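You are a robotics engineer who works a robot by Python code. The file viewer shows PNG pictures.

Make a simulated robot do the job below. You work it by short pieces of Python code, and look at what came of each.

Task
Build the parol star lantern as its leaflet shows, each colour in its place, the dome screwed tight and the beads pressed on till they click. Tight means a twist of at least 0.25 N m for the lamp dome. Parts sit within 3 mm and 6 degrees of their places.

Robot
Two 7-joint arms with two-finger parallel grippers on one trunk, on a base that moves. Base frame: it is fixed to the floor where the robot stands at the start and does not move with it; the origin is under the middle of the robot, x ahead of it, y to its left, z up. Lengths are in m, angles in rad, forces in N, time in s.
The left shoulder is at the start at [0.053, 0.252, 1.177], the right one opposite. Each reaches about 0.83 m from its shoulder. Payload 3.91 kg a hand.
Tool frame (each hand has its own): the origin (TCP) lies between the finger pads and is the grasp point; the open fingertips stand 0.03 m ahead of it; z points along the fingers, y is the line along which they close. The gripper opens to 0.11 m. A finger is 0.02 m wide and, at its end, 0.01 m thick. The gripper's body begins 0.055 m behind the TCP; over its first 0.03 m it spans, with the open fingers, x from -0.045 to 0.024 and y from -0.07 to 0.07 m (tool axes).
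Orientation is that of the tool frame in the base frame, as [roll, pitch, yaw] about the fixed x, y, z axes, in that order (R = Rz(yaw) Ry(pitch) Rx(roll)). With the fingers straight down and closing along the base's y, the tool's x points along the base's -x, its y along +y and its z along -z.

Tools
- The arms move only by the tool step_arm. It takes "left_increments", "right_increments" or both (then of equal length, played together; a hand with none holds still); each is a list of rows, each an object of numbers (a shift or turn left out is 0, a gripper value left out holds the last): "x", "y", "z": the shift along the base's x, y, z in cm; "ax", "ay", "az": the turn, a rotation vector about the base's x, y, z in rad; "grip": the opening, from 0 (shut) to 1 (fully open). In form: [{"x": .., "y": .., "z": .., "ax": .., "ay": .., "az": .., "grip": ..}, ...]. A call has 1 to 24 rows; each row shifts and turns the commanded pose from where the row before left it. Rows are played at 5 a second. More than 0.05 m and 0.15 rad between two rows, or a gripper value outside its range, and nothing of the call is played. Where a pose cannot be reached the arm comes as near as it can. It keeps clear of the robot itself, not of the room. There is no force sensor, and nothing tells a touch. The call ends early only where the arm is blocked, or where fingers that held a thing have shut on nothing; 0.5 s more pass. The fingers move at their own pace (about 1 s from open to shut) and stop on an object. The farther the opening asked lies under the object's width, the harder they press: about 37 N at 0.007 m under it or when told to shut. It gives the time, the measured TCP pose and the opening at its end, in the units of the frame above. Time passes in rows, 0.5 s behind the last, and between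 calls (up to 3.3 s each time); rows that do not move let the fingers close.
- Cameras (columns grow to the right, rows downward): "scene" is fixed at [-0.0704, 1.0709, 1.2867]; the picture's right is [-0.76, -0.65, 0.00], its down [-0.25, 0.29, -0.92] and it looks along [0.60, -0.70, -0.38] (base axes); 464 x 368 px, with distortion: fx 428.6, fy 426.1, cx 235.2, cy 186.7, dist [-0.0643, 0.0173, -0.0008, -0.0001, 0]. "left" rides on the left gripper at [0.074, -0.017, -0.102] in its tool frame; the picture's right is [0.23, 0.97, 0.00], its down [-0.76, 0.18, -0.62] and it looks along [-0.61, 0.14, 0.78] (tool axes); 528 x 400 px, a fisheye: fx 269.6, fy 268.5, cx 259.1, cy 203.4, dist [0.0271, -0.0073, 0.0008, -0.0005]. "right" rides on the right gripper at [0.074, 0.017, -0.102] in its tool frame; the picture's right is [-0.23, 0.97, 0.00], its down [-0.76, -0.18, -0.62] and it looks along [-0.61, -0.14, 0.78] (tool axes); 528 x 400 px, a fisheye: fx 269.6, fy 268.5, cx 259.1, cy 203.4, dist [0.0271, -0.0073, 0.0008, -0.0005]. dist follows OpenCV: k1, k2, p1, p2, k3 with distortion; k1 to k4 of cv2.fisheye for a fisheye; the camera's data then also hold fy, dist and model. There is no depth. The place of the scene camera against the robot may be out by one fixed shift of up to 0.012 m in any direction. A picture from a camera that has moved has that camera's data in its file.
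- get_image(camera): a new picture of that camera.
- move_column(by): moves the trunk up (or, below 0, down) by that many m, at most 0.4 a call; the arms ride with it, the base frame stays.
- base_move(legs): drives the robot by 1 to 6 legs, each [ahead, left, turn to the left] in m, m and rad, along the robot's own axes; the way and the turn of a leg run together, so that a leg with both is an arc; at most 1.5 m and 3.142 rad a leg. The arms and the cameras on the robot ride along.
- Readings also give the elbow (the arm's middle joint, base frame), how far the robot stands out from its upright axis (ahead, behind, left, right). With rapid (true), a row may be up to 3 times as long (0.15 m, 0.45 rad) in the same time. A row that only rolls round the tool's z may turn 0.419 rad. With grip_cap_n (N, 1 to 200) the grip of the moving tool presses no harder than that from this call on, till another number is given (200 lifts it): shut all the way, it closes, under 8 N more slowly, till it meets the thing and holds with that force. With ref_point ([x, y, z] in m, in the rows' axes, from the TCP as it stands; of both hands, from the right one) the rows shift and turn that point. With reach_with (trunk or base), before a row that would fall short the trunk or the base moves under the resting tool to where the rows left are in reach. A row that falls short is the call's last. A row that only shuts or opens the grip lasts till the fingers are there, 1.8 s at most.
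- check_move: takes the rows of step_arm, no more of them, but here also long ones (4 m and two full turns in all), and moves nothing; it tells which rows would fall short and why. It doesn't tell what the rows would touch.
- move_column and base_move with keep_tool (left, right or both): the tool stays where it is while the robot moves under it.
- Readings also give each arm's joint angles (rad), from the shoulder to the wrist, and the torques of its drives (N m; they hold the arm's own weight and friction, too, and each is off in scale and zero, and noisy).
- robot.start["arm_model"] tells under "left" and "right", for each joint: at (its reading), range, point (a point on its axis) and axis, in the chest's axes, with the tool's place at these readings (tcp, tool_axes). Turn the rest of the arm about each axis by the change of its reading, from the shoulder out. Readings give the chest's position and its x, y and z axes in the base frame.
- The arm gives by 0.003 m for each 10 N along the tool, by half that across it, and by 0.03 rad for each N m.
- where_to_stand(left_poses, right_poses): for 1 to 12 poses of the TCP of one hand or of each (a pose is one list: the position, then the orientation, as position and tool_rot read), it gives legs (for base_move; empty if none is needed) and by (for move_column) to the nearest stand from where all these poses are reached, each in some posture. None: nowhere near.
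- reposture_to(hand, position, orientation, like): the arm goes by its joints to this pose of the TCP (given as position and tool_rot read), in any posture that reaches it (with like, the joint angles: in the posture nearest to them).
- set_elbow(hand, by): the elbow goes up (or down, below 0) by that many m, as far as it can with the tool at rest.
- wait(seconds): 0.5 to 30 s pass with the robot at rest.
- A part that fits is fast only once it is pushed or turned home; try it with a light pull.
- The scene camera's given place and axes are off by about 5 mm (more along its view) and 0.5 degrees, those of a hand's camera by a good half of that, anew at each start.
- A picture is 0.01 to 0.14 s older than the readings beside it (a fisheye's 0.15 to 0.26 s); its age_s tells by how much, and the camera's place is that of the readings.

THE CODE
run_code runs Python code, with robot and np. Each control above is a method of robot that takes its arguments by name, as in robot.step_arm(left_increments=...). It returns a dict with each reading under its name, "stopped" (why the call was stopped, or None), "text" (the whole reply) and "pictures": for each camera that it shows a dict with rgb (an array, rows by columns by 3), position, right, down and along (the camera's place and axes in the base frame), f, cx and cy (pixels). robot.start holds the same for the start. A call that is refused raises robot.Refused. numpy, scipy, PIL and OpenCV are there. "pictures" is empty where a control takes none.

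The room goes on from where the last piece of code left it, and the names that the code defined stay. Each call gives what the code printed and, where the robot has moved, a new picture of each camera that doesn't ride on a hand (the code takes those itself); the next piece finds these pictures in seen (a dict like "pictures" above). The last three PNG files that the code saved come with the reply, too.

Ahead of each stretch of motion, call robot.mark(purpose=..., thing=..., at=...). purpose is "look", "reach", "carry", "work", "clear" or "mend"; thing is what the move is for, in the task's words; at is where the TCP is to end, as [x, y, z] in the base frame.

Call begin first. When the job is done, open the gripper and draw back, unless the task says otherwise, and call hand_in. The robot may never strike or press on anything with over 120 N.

Request:
begin()

```text
The code runs in /workdir/runs/start0.
time_s: 0.0
left_position: [0.481, 0.3391, 1.1256]
left_tool_rot: [3.141, 0.001, 3.14]
left_finger_gap: 0.1102
left_joint angles: [-0.25, 2.297, 0.696, 1.745, 2.114, -1.403, 0.592]
left_joint torques: [12.52, 4.06, 6.77, -2.08, -0.25, 0.03, 0.21]
left_elbow: [0.2131, 0.4866, 1.3512]
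right_position: [0.4222, -0.0943, 1.1658]
right_tool_rot: [-3.141, -0.001, 3.14]
right_finger_gap: 0.1101
right_joint angles: [2.056, 0.429, -1.127, 1.829, -1.349, 2.011, -1.674]
right_joint torques: [16.18, 0.1, 8.5, -0.5, 0.23, -0.18, -0.09]
right_elbow: [0.3662, -0.3659, 1.2194]
trunk travel left (down, up): [-0.437, 0.078]
robot x, y, heading: [-0.0016, -0.0013, 0.0]
stands out: [0.532, 0.28, 0.569, 0.436]
chest position: [0.0353, -0.0005, 1.1844]
chest axes: [[0.9234, 0.0, -0.384], [0.0, 1.0, 0.0], [0.384, 0.0, 0.9234]]
at 0 s; pictures: scene
```

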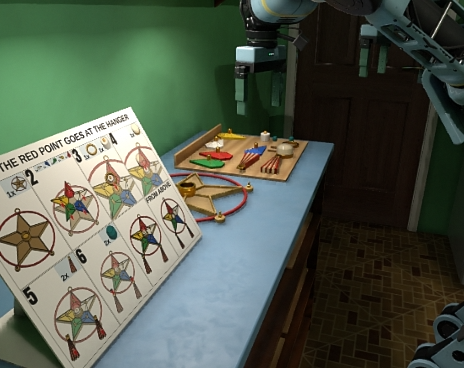

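```python
from PIL import Image
import cv2, os
print(os.getcwd())
print(robot.start.keys())
print(robot.start['arm_model'])
P={}
for c in ['scene','left','right']:
    r=robot.get_image(camera=c)
    p=r['pictures'][c]; P[c]=p
    print(c,{k:v for k,v in p.items() if k!='rgb'})
    im=Image.fromarray(p['rgb']); im=im.resize((im.width*3,im.height*3),Image.LANCZOS); im.save(f'{c}0.png')
```

```text
/workdir/runs/start0
dict_keys(['stopped', 'text', 'time_s', 'left_position', 'left_tool_rot', 'left_finger_gap', 'left_joint angles', 'left_joint torques', 'left_elbow', 'right_position', 'right_tool_rot', 'right_finger_gap', 'right_joint angles', 'right_joint torques', 'right_elbow', 'trunk travel left (down, up)', 'robot x, y, heading', 'stands out', 'chest position', 'chest axes', 'pictures', 'arm_model'])
{'left': {'at': [-0.24888, 2.29685, 0.69656, 1.74568, 2.11429, -1.40255, 0.59149], 'range': [[-1.15192, 2.96706], [-0.40143, 2.56563], [-2.56563, 2.56563], [0.03491, 2.51327], [-2.86234, 2.86234], [-2.00713, 2.00713], [-3.00197, 3.00197]], 'point': [[0.02, 0.182, 0.0], [0.02, 0.252, 0.0], [0.0363, 0.3267, 0.0642], [0.1003, 0.4881, 0.2224], [0.1902, 0.4539, 0.2586], [0.3615, 0.3391, 0.292], [0.3826, 0.3391, 0.2412]], 'axis': [[0.0, -1.0, 0.0], [0.9692, 0.0, -0.2463], [-0.1636, -0.7478, -0.6435], [0.4805, 0.5093, -0.714], [-0.82, 0.5496, -0.1598], [-0.5147, -0.8302, -0.2142], [-0.3842, 0.0, 0.9233]], 'slides': [False, False, False, False, False, False, False], 'tcp': [0.4345, 0.3391, 0.1165], 'tool_axes': [[-0.9233, -0.0002, -0.3842], [-0.0002, 1.0, 0.0], [0.3842, 0.0, -0.9233]]}, 'right': {'at': [2.0567, 0.42918, -1.12731, 1.82893, -1.34984, 2.00992, -1.67342], 'range': [[-1.15192, 2.96706], [-0.40143, 2.56563], [-2.56563, 2.56563], [0.03491, 2.51327], [-2.86234, 2.86234],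 [-2.00713, 2.00713], [-3.00197, 3.00197]], 'point': [[0.02, -0.182, 0.0], [0.02, -0.252, 0.0], [0.1003, -0.2935, 0.0424], [0.2915, -0.3659, 0.158], [0.3082, -0.2831, 0.2166], [0.292, -0.0951, 0.3061], [0.3132, -0.0951, 0.2553]], 'axis': [[0.0, -1.0, 0.0], [0.467, 0.0, -0.8842], [0.804, -0.4161, 0.4247], [-0.5797, -0.3902, 0.7153], [-0.0776, 0.9003, 0.4283], [-0.9184, 0.1025, -0.382], [0.3841, 0.0001, -0.9233]], 'slides': [False, False, False, False, False, False, False], 'tcp': [0.365, -0.095, 0.1307], 'tool_axes': [[-0.9233, 0.0, -0.3841], [0.0, 1.0, 0.0001], [0.3841, 0.0001, -0.9233]]}}
scene {'position': array([-0.0704,  1.0709,  1.2867]), 'right': array([-0.7579, -0.6524,  0.    ]), 'down': array([-0.251 ,  0.2916, -0.923 ]), 'along': array([ 0.6022, -0.6995, -0.3848]), 'f': 428.6, 'cx': 235.2, 'cy': 186.7, 'fy': 426.1, 'dist': array([-0.0643,  0.0173, -0.0008, -0.0001,  0.    ]), 'model': 'radial', 'age_s': 0.043}
left {'position': array([0.4062, 0.3223, 1.2278]), 'right': array([-2.291e-01,  9.734e-01,  9.000e-04]), 'down': array([0.7613, 0.1786, 0.6232]), 'along': array([ 0.6065,  0.1434, -0.782 ]), 'f': 269.6, 'cx': 259.1, 'cy': 203.4, 'fy': 268.5, 'dist': array([ 0.0271, -0.0073,  0.0008, -0.0005]), 'model': 'fisheye', 'age_s': 0.165}
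right {'position': array([ 0.349 , -0.0769,  1.2693]), 'right': array([0.228 , 0.9736, 0.001 ]), 'down': array([ 0.7614, -0.179 ,  0.6231]), 'along': array([ 0.6069, -0.1413, -0.7822]), 'f': 269.6, 'cx': 259.1, 'cy': 203.4, 'fy': 268.5, 'dist': array([ 0.0271, -0.0073,  0.0008, -0.0005]), 'model': 'fisheye', 'age_s': 0.243}
at 0 s; pictures: scene0.png, left0.png, right0.png
```

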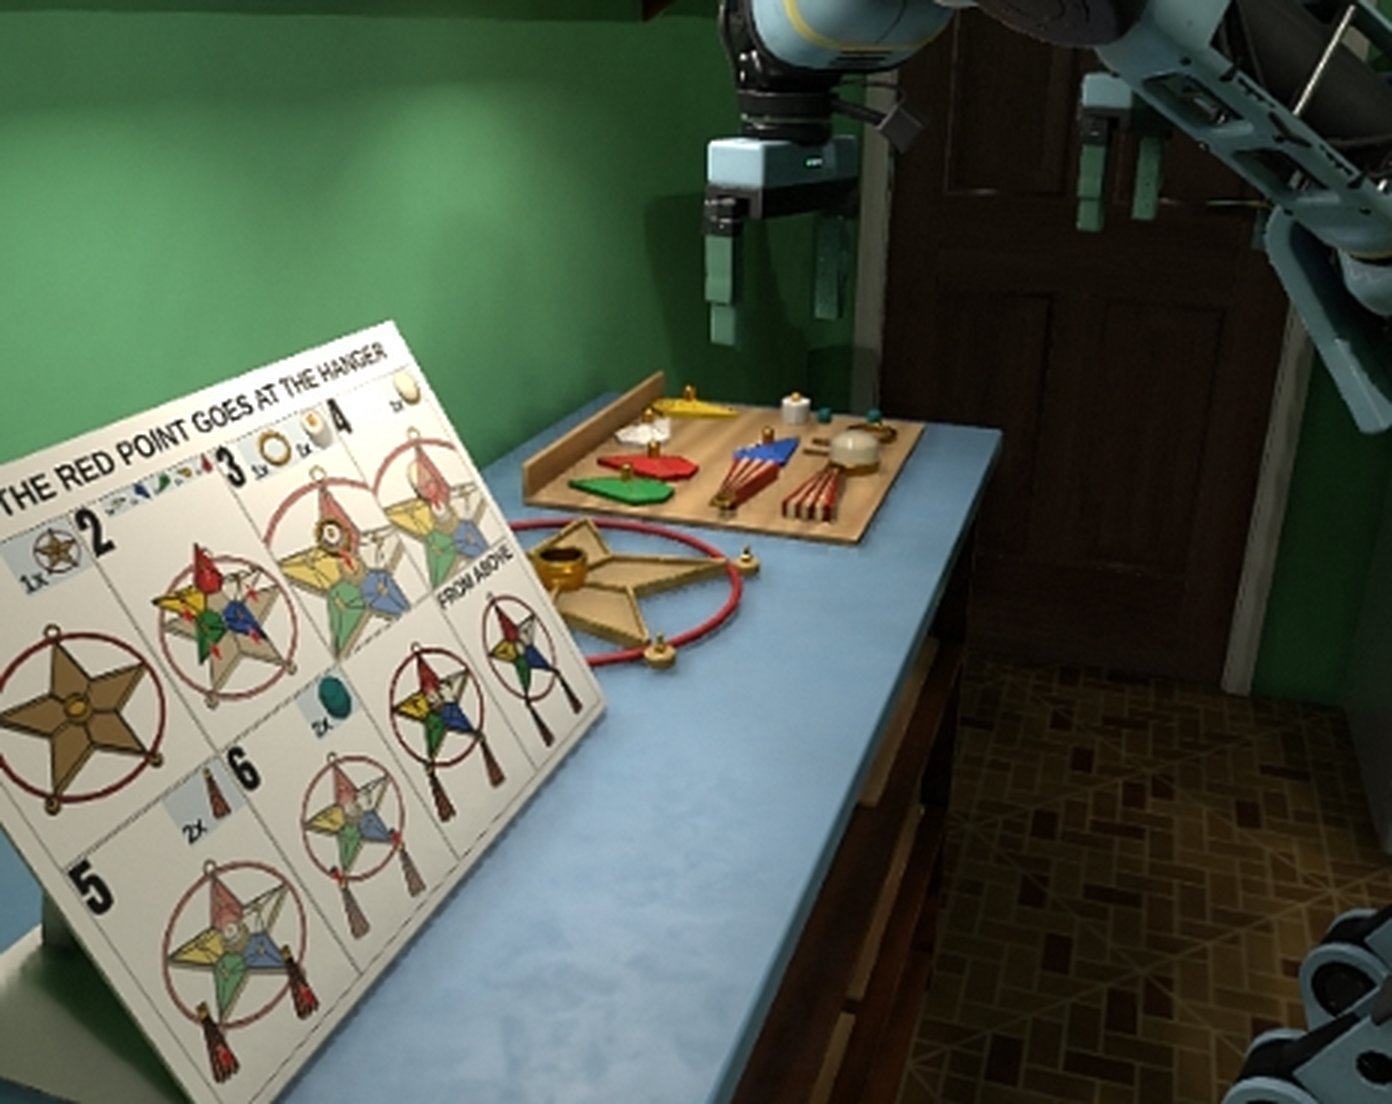

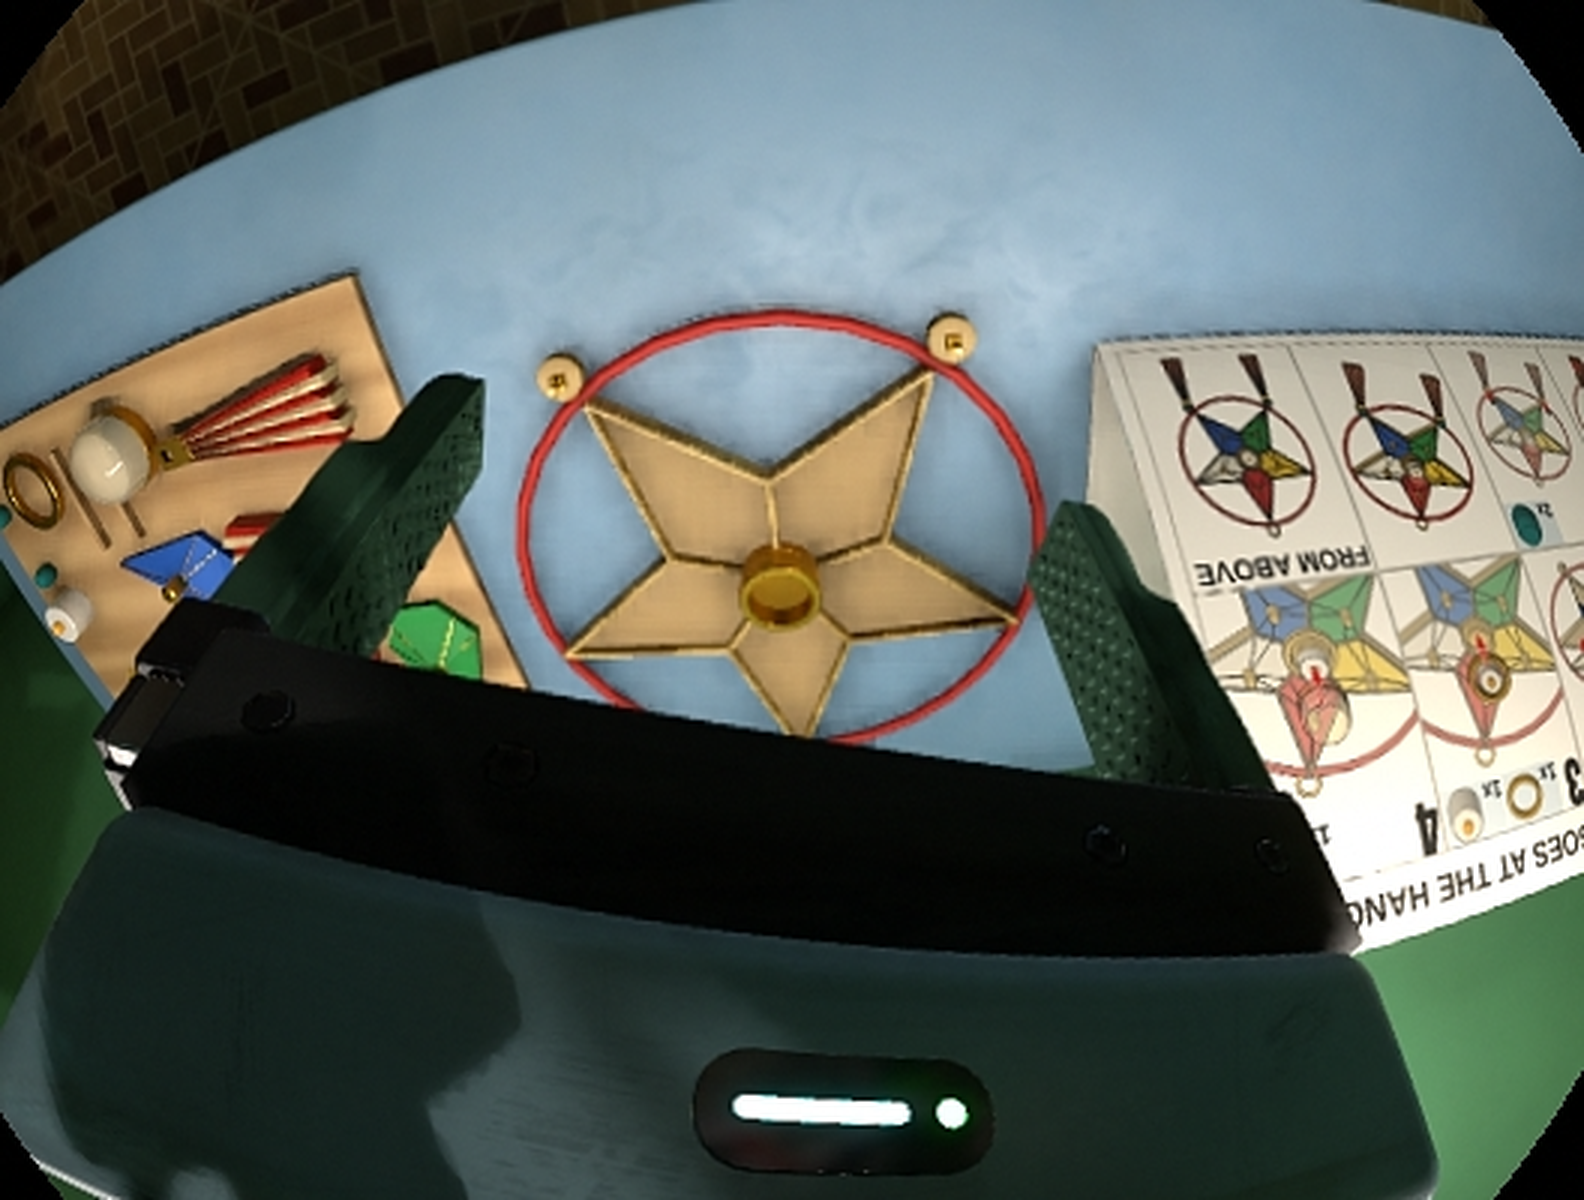

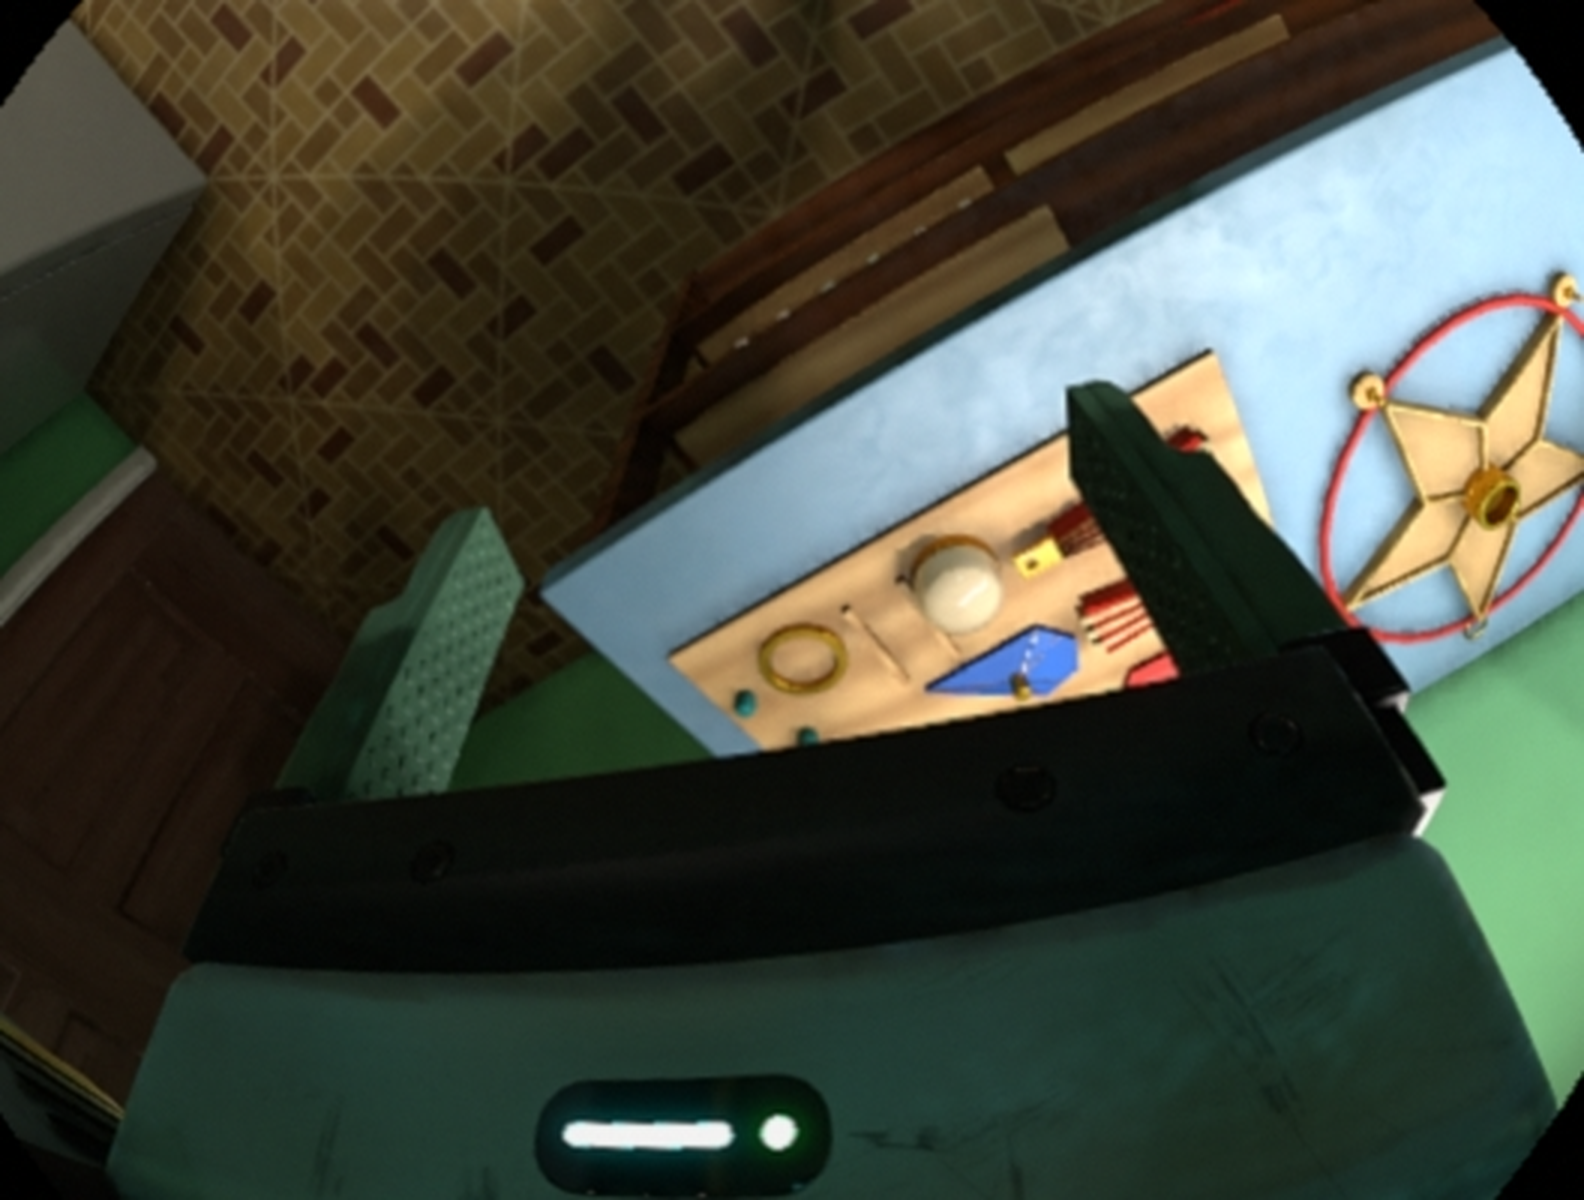

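```python
from scipy.spatial.transform import Rotation as Rot
def Kof(p): return np.array([[p['f'],0,p['cx']],[0,p['fy'],p['cy']],[0,0,1.]])
def Rof(p): return np.stack([p['right'],p['down'],p['along']],1)
def ray(p,uv):
    uv=np.array(uv,float).reshape(-1,1,2)
    if p['model']=='fisheye': n=cv2.fisheye.undistortPoints(uv,Kof(p),np.array(p['dist'],float))
    else: n=cv2.undistortPoints(uv,Kof(p),np.array(p['dist'],float))
    n=n.reshape(-1,2); d=np.c_[n,np.ones(len(n))]@Rof(p).T
    return d/np.linalg.norm(d,axis=1,keepdims=True)
def proj(p,X):
    X=np.array(X,float); sh=X.shape[:-1]; c=(X.reshape(-1,3)-p['position'])@Rof(p)
    k=p['dist']
    if p['model']=='fisheye':
        r=np.hypot(c[:,0],c[:,1])+1e-12; t=np.arctan2(r,c[:,2]); td=t*(1+k[0]*t**2+k[1]*t**4+k[2]*t**6+k[3]*t**8)
        x=c[:,0]/r*td; y=c[:,1]/r*td
    else:
        a=c[:,0]/c[:,2]; b=c[:,1]/c[:,2]; r2=a*a+b*b; s=1+k[0]*r2+k[1]*r2**2+k[4]*r2**3
        x=a*s+2*k[2]*a*b+k[3]*(r2+2*a*a); y=b*s+k[2]*(r2+2*b*b)+2*k[3]*a*b
    return np.stack([x*p['f']+p['cx'],y*p['fy']+p['cy']],-1).reshape(sh+(2,))
def onz(p,uv,z):
    d=ray(p,uv); t=(z-p['position'][2])/d[:,2]; return np.squeeze(p['position']+d*t[:,None])
def tri(*obs):
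    A=np.zeros((3,3));b=np.zeros(3);L=[]
    for p,uv in obs:
        d=ray(p,uv)[0]; M=np.eye(3)-np.outer(d,d); A+=M;b+=M@p['position'];L.append((M,p['position']))
    X=np.linalg.solve(A,b); return X,[round(float(np.linalg.norm(M@(X-o)))*1000,1) for M,o in L]
def snap(c,n=6):
    ps=[robot.get_image(camera=c)['pictures'][c] for i in range(n)]
    p=dict(ps[-1]); p['rgb']=np.mean([q['rgb'].astype(float) for q in ps],0).round().astype(np.uint8); return p
def crop(p,u0,v0,u1,v1,s,name,grid=10,pts=None,gam=1.0):
    im=p['rgb'][v0:v1,u0:u1]
    if gam!=1: im=(255*(im/255.)**gam).astype(np.uint8)
    im=cv2.resize(im,None,fx=s,fy=s,interpolation=cv2.INTER_CUBIC).copy()
    if grid:
        for u in range((u0//grid+1)*grid,u1,grid):
            x=int((u-u0+.5)*s); cv2.line(im,(x,0),(x,8),(255,255,0),1); cv2.putText(im,str(u),(x-12,20),0,.4,(255,255,0),1)
        for v in range((v0//grid+1)*grid,v1,grid):
            y=int((v-v0+.5)*s); cv2.line(im,(0,y),(8,y),(255,255,0),1); cv2.putText(im,str(v),(10,y+4),0,.4,(255,255,0),1)
    if pts is not None:
        for q in np.array(pts).reshape(-1,2): cv2.circle(im,(int((q[0]-u0+.5)*s),int((q[1]-v0+.5)*s)),1,(255,0,255),-1)
    Image.fromarray(im).save(name)
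S0=snap('scene',8);L0=snap('left',8);R0=snap('right',8)
print(robot.get_image(camera='scene')['text'])
print(np.abs(S0['rgb'].astype(int)-P['scene']['rgb']).mean())
src=np.float32([[-50,175],[130.5,106.7],[202,235.5],[78,380]])
H=cv2.getPerspectiveTransform(src,np.float32([[0,0],[1600,0],[1600,1100],[0,1100]]))
Image.fromarray(cv2.warpPerspective(S0['rgb'],H,(1600,1100),flags=cv2.INTER_LANCZOS4)).save('a.png')
im=L0['rgb'][100:330,350:528][::-1,::-1]
Image.fromarray(cv2.resize(im,None,fx=6,fy=6,interpolation=cv2.INTER_LANCZOS4)).save('b.png')
crop(S0,165,115,320,230,10,'c.png')
```

```text
taken
0.6245705272363818
at 0 s; pictures: a.png, b.png, c.png
```

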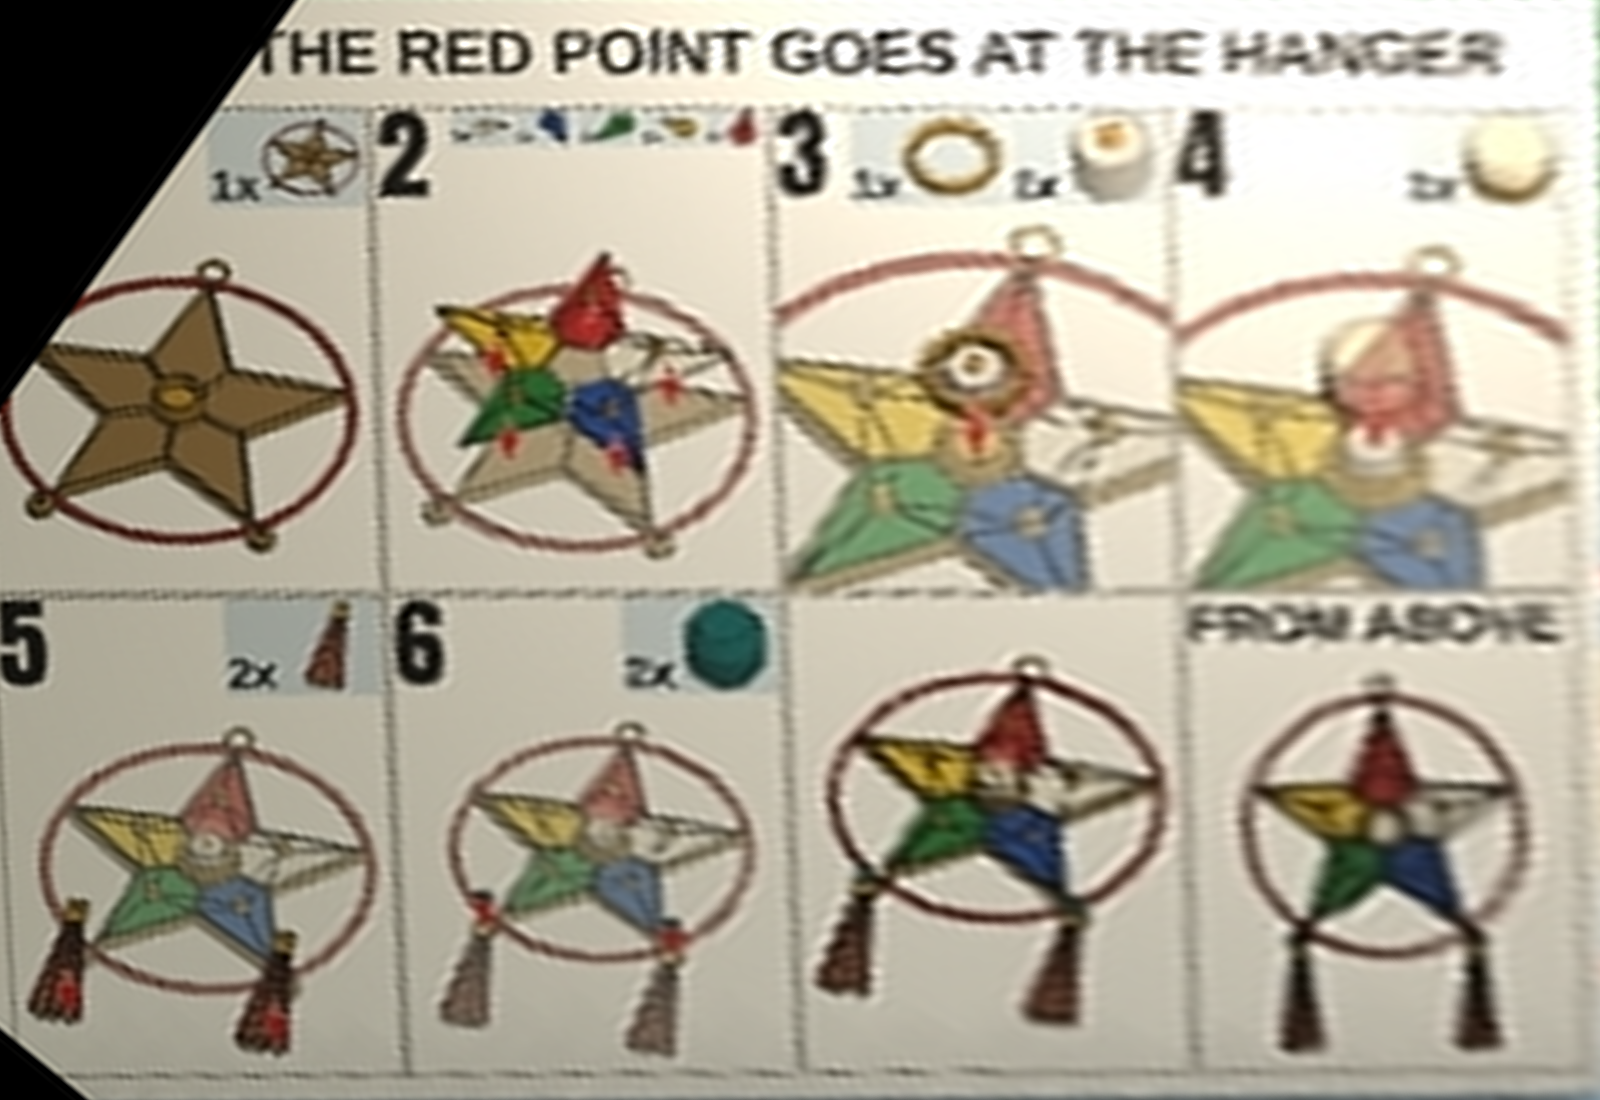

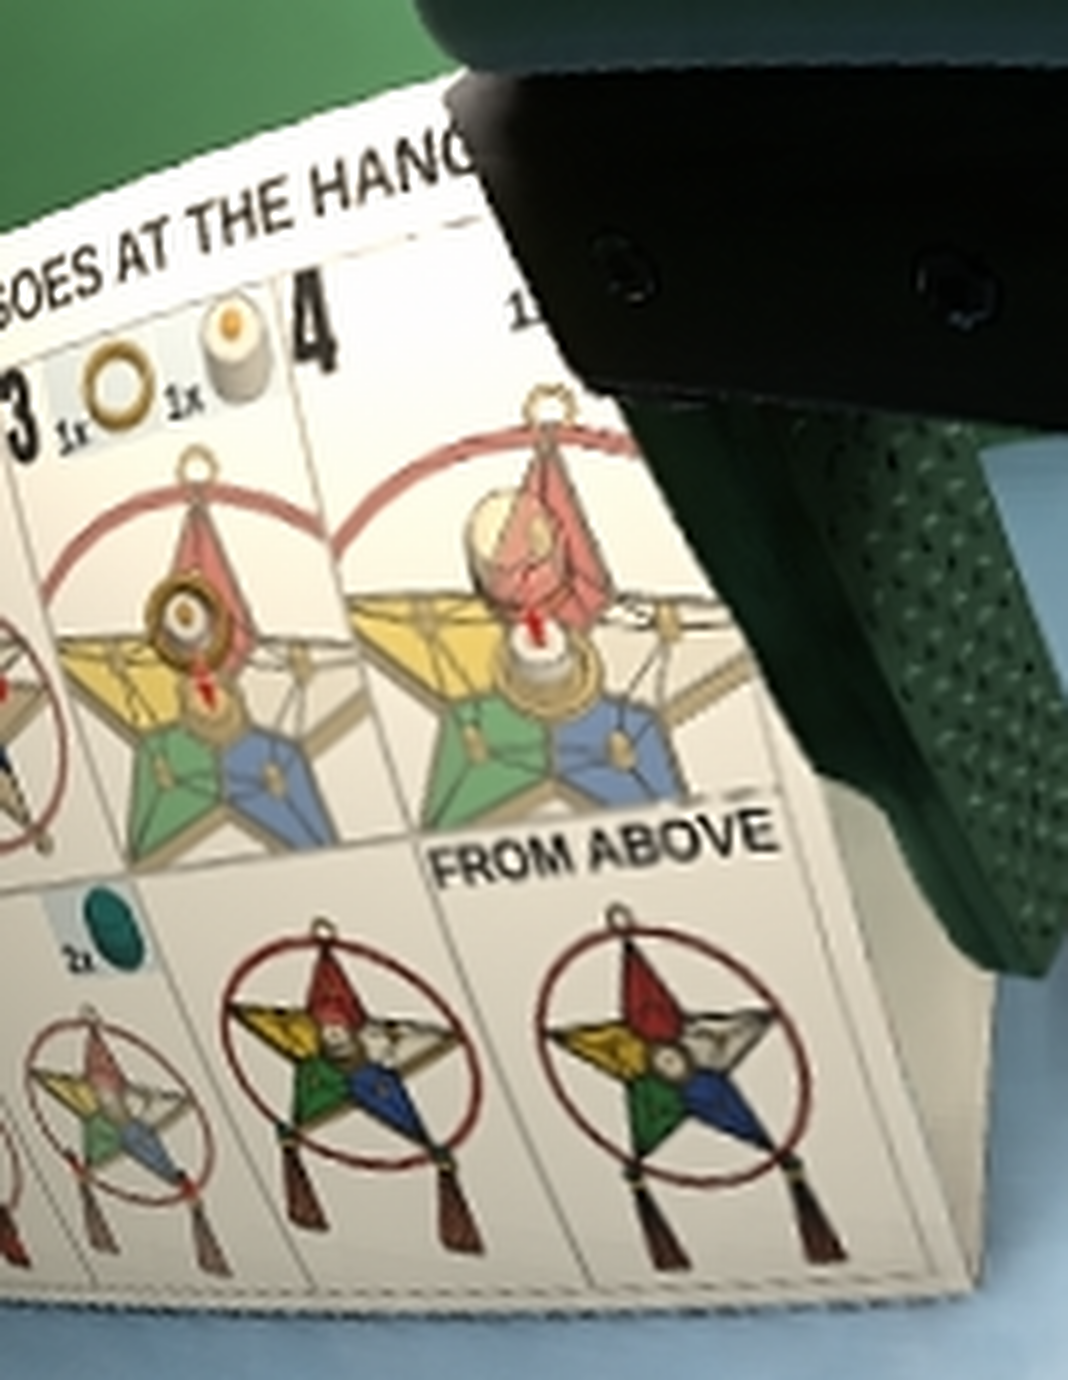

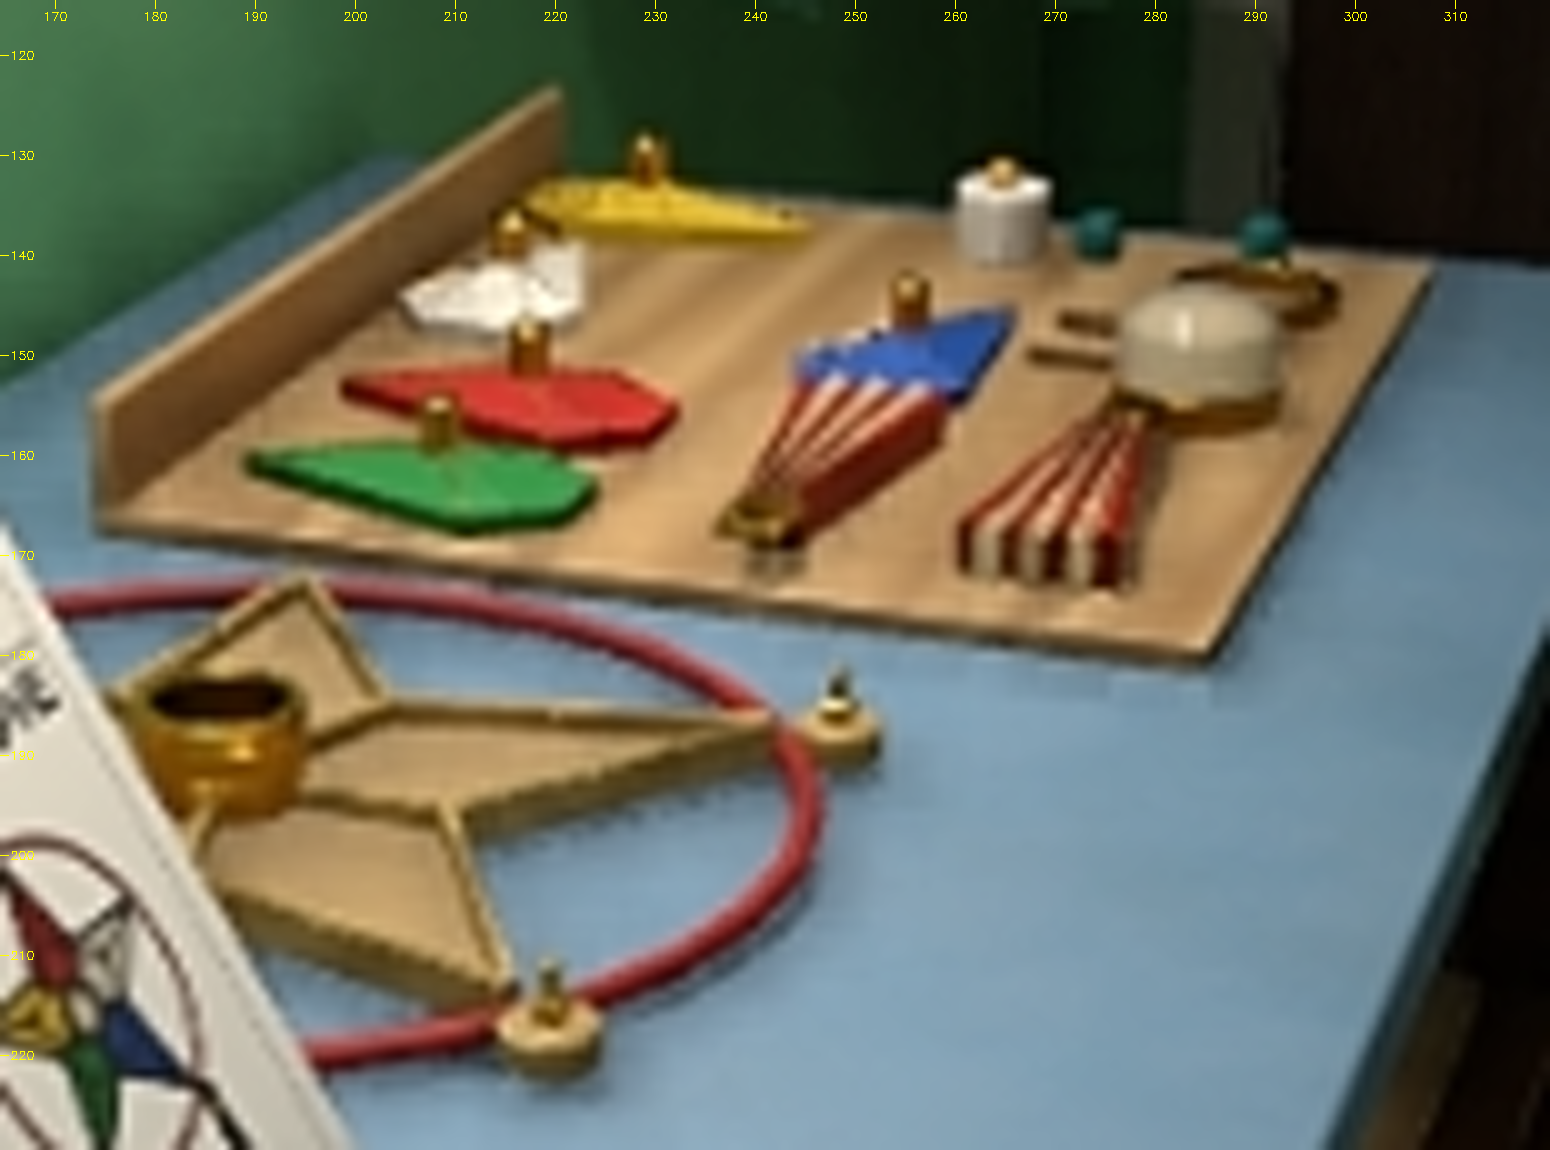

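```python
crop(L0,165,95,355,255,8,'a.png')
crop(R0,425,80,528,225,9,'b.png')
crop(L0,0,80,180,245,8,'c.png')
```

```text
at 0 s; pictures: a.png, b.png, c.png
```

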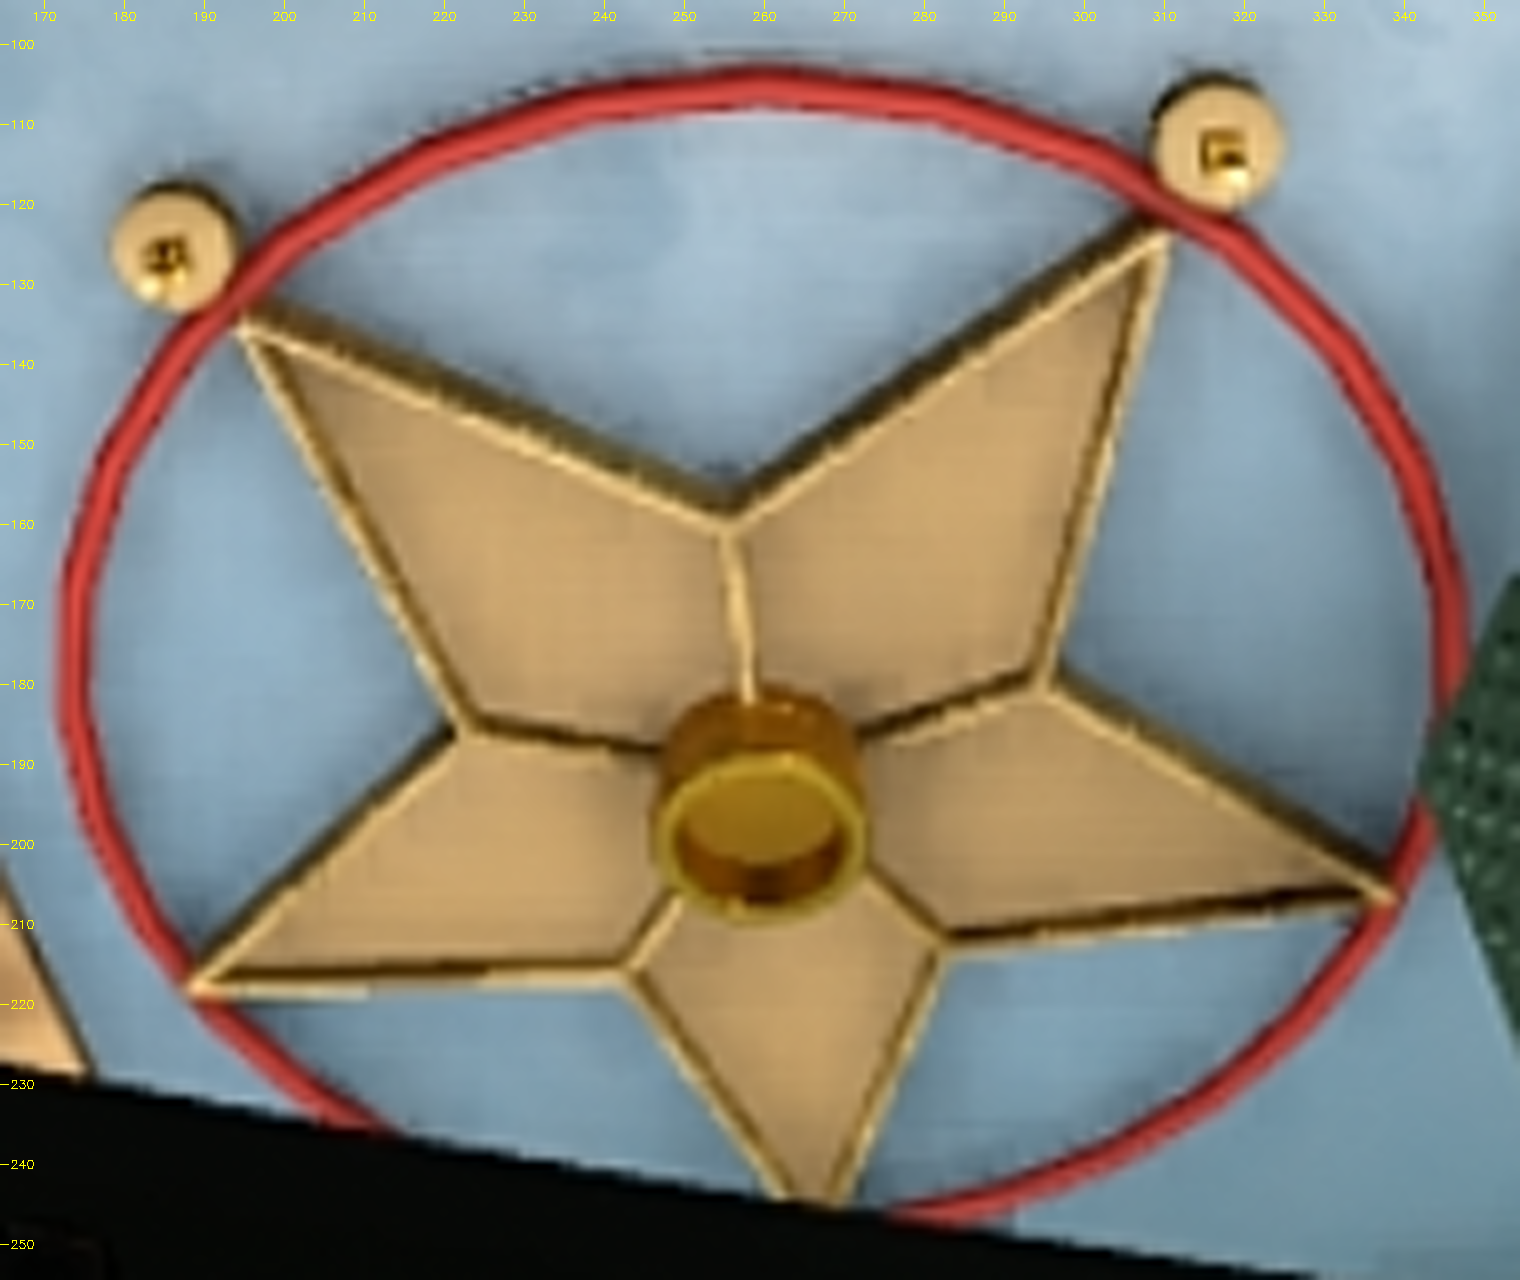

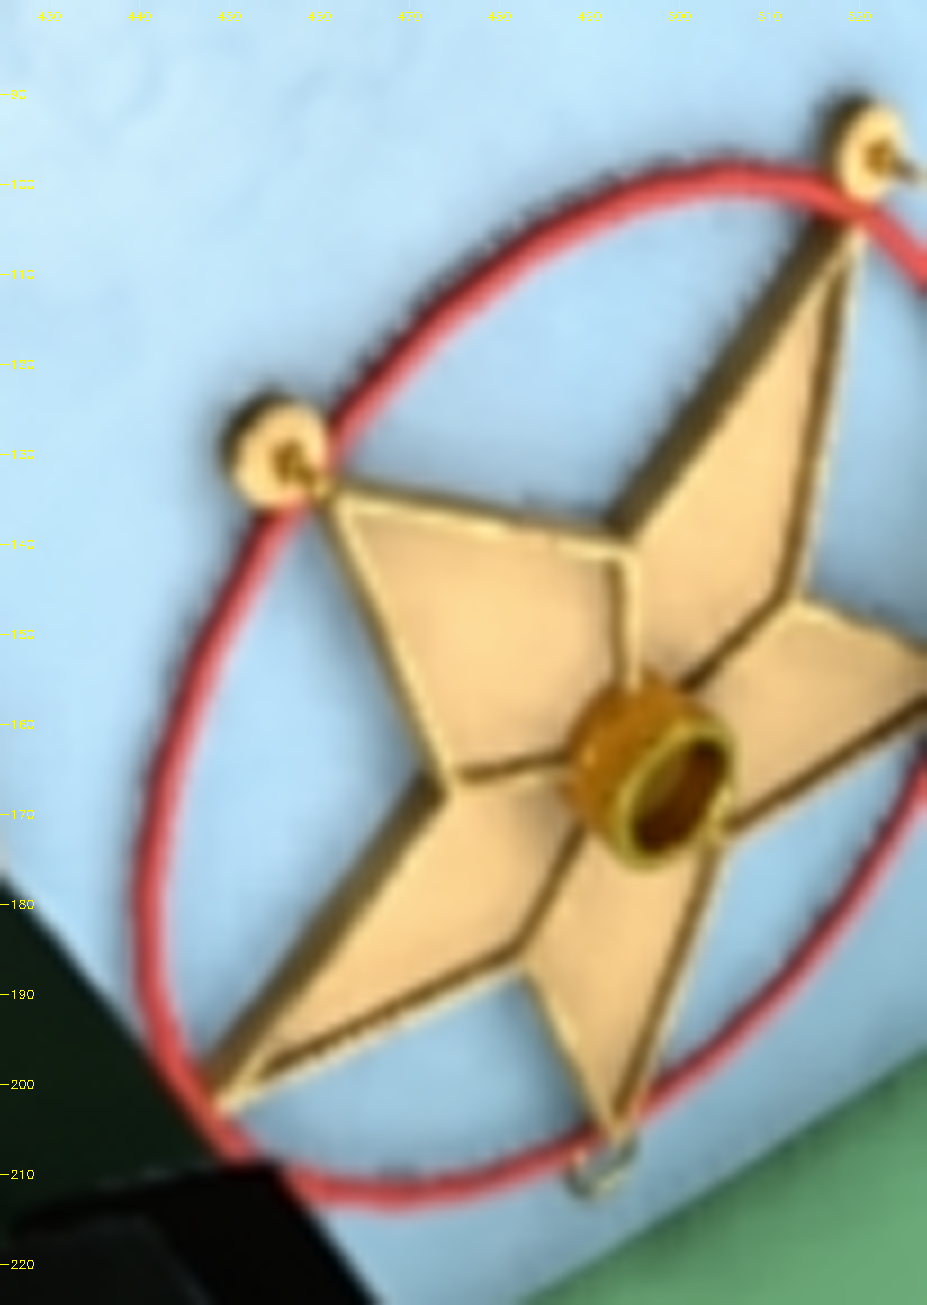

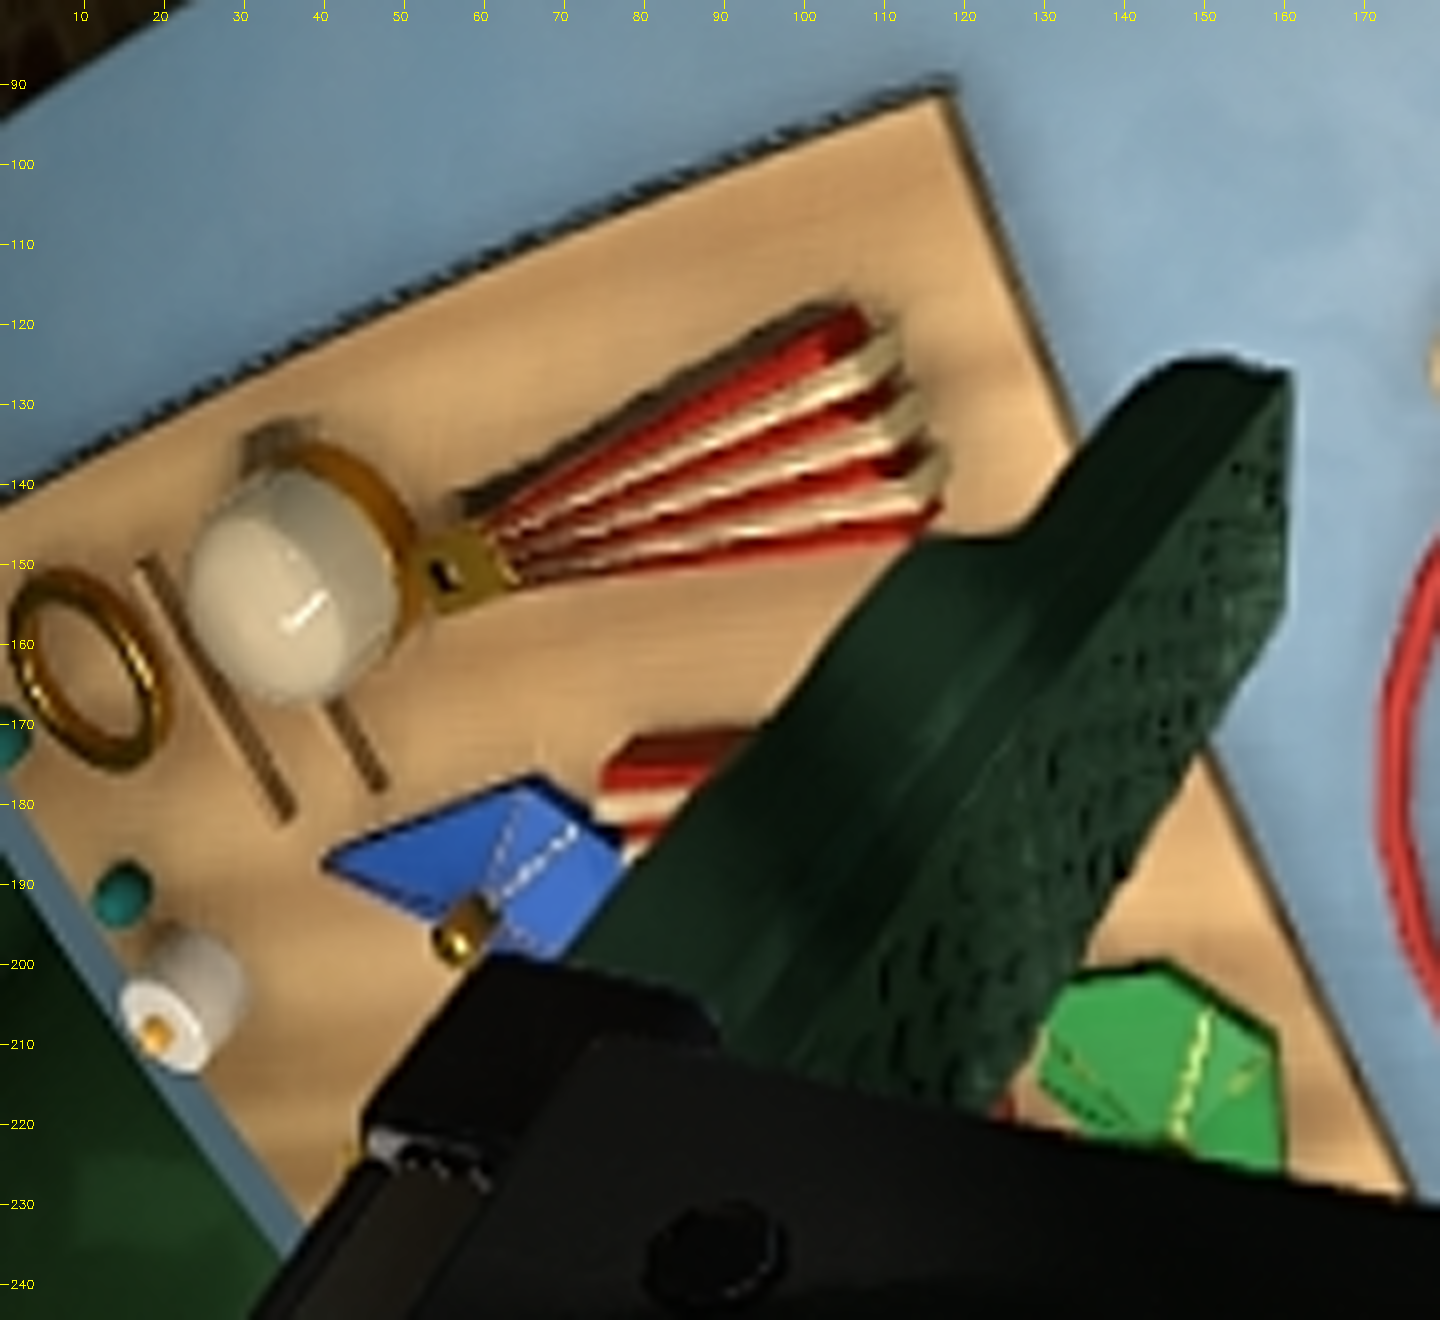

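```python
np.set_printoptions(precision=4,suppress=True,linewidth=150)
def px(u0,v0,s): return lambda x,y:(u0+x/s-.5,v0+y/s-.5)
la=px(165,95,8); rb=px(425,80,9); lc=px(0,80,8); sc=px(165,115,10); r3=px(0,0,3)
obs={'postB':[(L0,la(174,250)),(R0,rb(283,457)),(S0,sc(838,722))],
'postG':[(L0,la(1220,146)),(R0,rb(873,152)),(S0,sc(550,1026))],
'tipB':[(L0,la(240,323)),(R0,rb(330,495)),(S0,sc(770,716))],
'tipG':[(L0,la(1164,238)),(R0,rb(858,232))],
'tipW':[(L0,la(194,990)),(R0,rb(218,1106)),(S0,sc(305,574))],
'inBG':[(L0,la(730,528)),(R0,rb(630,552)),(S0,sc(450,812))],
'inBW':[(L0,la(463,737)),(R0,rb(455,790)),(S0,sc(392,700))],
'inGY':[(L0,la(1045,690)),(R0,rb(797,603))],
'inYR':[(L0,la(945,953)),(R0,rb(722,843))],
'hub':[(L0,la(760,838)),(R0,rb(674,794)),(S0,sc(217,698))],
'tray':[(L0,lc(940,95)),(R0,r3(1210,353)),(S0,sc(1205,652))],
'blueknob':[(L0,lc(456,942)),(R0,r3(1021,690)),(S0,sc(908,285))],
'bluetip':[(L0,lc(325,862)),(R0,r3(926,689)),(S0,sc(1012,312))],
'ring':[(L0,lc(90,670)),(R0,r3(802,659)),(S0,sc(1255,293))],
'bead1':[(L0,lc(0,735)),(R0,r3(744,703)),(S0,sc(1263,235))],
'bead2':[(L0,lc(123,893)),(R0,r3(807,738)),(S0,sc(1098,233))],
'flame':[(L0,lc(155,1035)),(S0,sc(1003,170))],
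'dome':[(L0,lc(270,605)),(R0,r3(960,597)),(S0,sc(1198,310))],
'hole':[(L0,lc(445,575)),(R0,r3(1032,565))],
}
for k,o in obs.items(): print(k,*tri(*o),'| hands',*tri(*o[:2]))
def ortho(p,z,x0,x1,y0,y1,res,name=None,grid=0.01,polys=None,gam=1.0):
    xs=np.arange(x1,x0,-res); ys=np.arange(y1,y0,-res)
    X,Y=np.meshgrid(xs,ys,indexing='ij'); uv=proj(p,np.stack([X,Y,np.full_like(X,z)],-1)).astype(np.float32)
    im=cv2.remap(p['rgb'],uv[...,0],uv[...,1],cv2.INTER_CUBIC)
    if gam!=1: im=(255*(im/255.)**gam).astype(np.uint8)
    if grid:
        for i in range(int(np.ceil(x0/grid)),int(x1/grid)+1):
            r=int(round((x1-i*grid)/res)); cv2.line(im,(0,r),(8,r),(255,0,255),1); cv2.putText(im,f'{i*grid:.2f}',(10,r+4),0,.4,(255,0,255),1)
        for i in range(int(np.ceil(y0/grid)),int(np.floor(y1/grid))+1):
            c=int(round((y1-i*grid)/res)); cv2.line(im,(c,0),(c,8),(255,0,255),1); cv2.putText(im,f'{i*grid:.2f}',(c-14,20),0,.4,(255,0,255),1)
    if name: Image.fromarray(im).save(name)
    return im
```

```text
postB [0.5801 0.2553 0.8536] [6.7, 3.0, 4.8] | hands [0.5744 0.2514 0.8623] [2.4, 2.4]
postG [0.5159 0.439  0.8539] [5.7, 3.4, 3.3] | hands [0.5115 0.4309 0.8642] [2.2, 2.2]
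tipB [0.5911 0.2697 0.8559] [6.1, 2.2, 4.9] | hands [0.5854 0.2658 0.8635] [1.6, 1.6]
tipG [0.53   0.4258 0.8676] [2.1, 2.1] | hands [0.53   0.4258 0.8676] [2.1, 2.1]
tipW [0.7646 0.2735 0.8552] [5.2, 3.6, 2.9] | hands [0.7569 0.2701 0.8628] [2.5, 2.5]
inBG [0.6144 0.3701 0.8564] [5.3, 4.1, 2.9] | hands [0.6083 0.3642 0.8662] [2.3, 2.3]
inBW [0.6762 0.3268 0.8564] [5.8, 3.7, 3.4] | hands [0.6685 0.3216 0.866 ] [2.0, 2.0]
inGY [0.6302 0.4348 0.8661] [2.3, 2.3] | hands [0.6302 0.4348 0.8661] [2.3, 2.3]
inYR [0.7055 0.436  0.8624] [2.1, 2.1] | hands [0.7055 0.436  0.8624] [2.1, 2.1]
hub [0.6752 0.3901 0.8755] [5.4, 3.1, 3.1] | hands [0.6681 0.3843 0.883 ] [2.5, 2.5]
tray [0.5431 0.1371 0.8473] [6.8, 1.5, 5.8] | hands [0.5384 0.1349 0.854 ] [2.4, 2.4]
blueknob [ 0.7576 -0.0014  0.8791] [6.9, 1.2, 6.1] | hands [ 0.7488 -0.0016  0.8854] [1.6, 1.6]
bluetip [ 0.7636 -0.0661  0.8544] [6.8, 1.5, 5.6] | hands [ 0.7548 -0.0651  0.8616] [1.9, 1.9]
ring [ 0.7173 -0.1465  0.8514] [6.5, 0.6, 6.1] | hands [ 0.71   -0.145   0.8573] [2.1, 2.1]
bead1 [ 0.7453 -0.195   0.8557] [7.7, 0.9, 7.2] | hands [ 0.7371 -0.1931  0.8612] [3.0, 3.0]
bead2 [ 0.7936 -0.1593  0.8554] [7.1, 0.6, 6.5] | hands [ 0.7843 -0.1572  0.8617] [2.1, 2.1]
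flame [ 0.832  -0.1509  0.8721] [5.8, 5.8] | hands [ 0.832  -0.1509  0.8721] [5.8, 5.8]
dome [ 0.6654 -0.0359  0.8803] [6.6, 0.3, 6.9] | hands [ 0.6591 -0.0364  0.8845] [1.9, 1.9]
hole [0.6517 0.0117 0.8741] [2.9, 2.9] | hands [0.6517 0.0117 0.8741] [2.9, 2.9]
at 0 s; pictures: none, as the robot has not moved
```

```python
ortho(S0,0.85,0.38,1.05,-0.3,0.6,0.0006,'a.png',0.05)
ortho(L0,0.86,0.38,1.05,-0.3,0.7,0.0006,'b.png',0.05)
ortho(R0,0.86,0.38,1.05,-0.3,0.6,0.0006,'c.png',0.05)
for k,q in dict(green=(438,405),red=(528,330),white=(512,222),yellow=(648,143),blue=(908,285)).items(): print(k,onz(S0,sc(*q),0.873))
for k,q in dict(green=(246,460),red=(342,384),white=(582,240),yellow=(812,228),blue=(1012,312)).items(): print(k,onz(S0,sc(*q),0.849))
```

```text
green [0.8044 0.1807 0.873 ]
red [0.836  0.1064 0.873 ]
white [0.9267 0.0172 0.873 ]
yellow [ 0.9616 -0.0942  0.873 ]
blue [ 0.7744 -0.013   0.873 ]
green [0.8627 0.2073 0.849 ]
red [0.8944 0.1337 0.849 ]
white [ 0.9488 -0.0431  0.849 ]
yellow [ 0.8953 -0.11    0.849 ]
blue [ 0.7762 -0.074   0.849 ]
at 0 s; pictures: a.png, b.png, c.png
```

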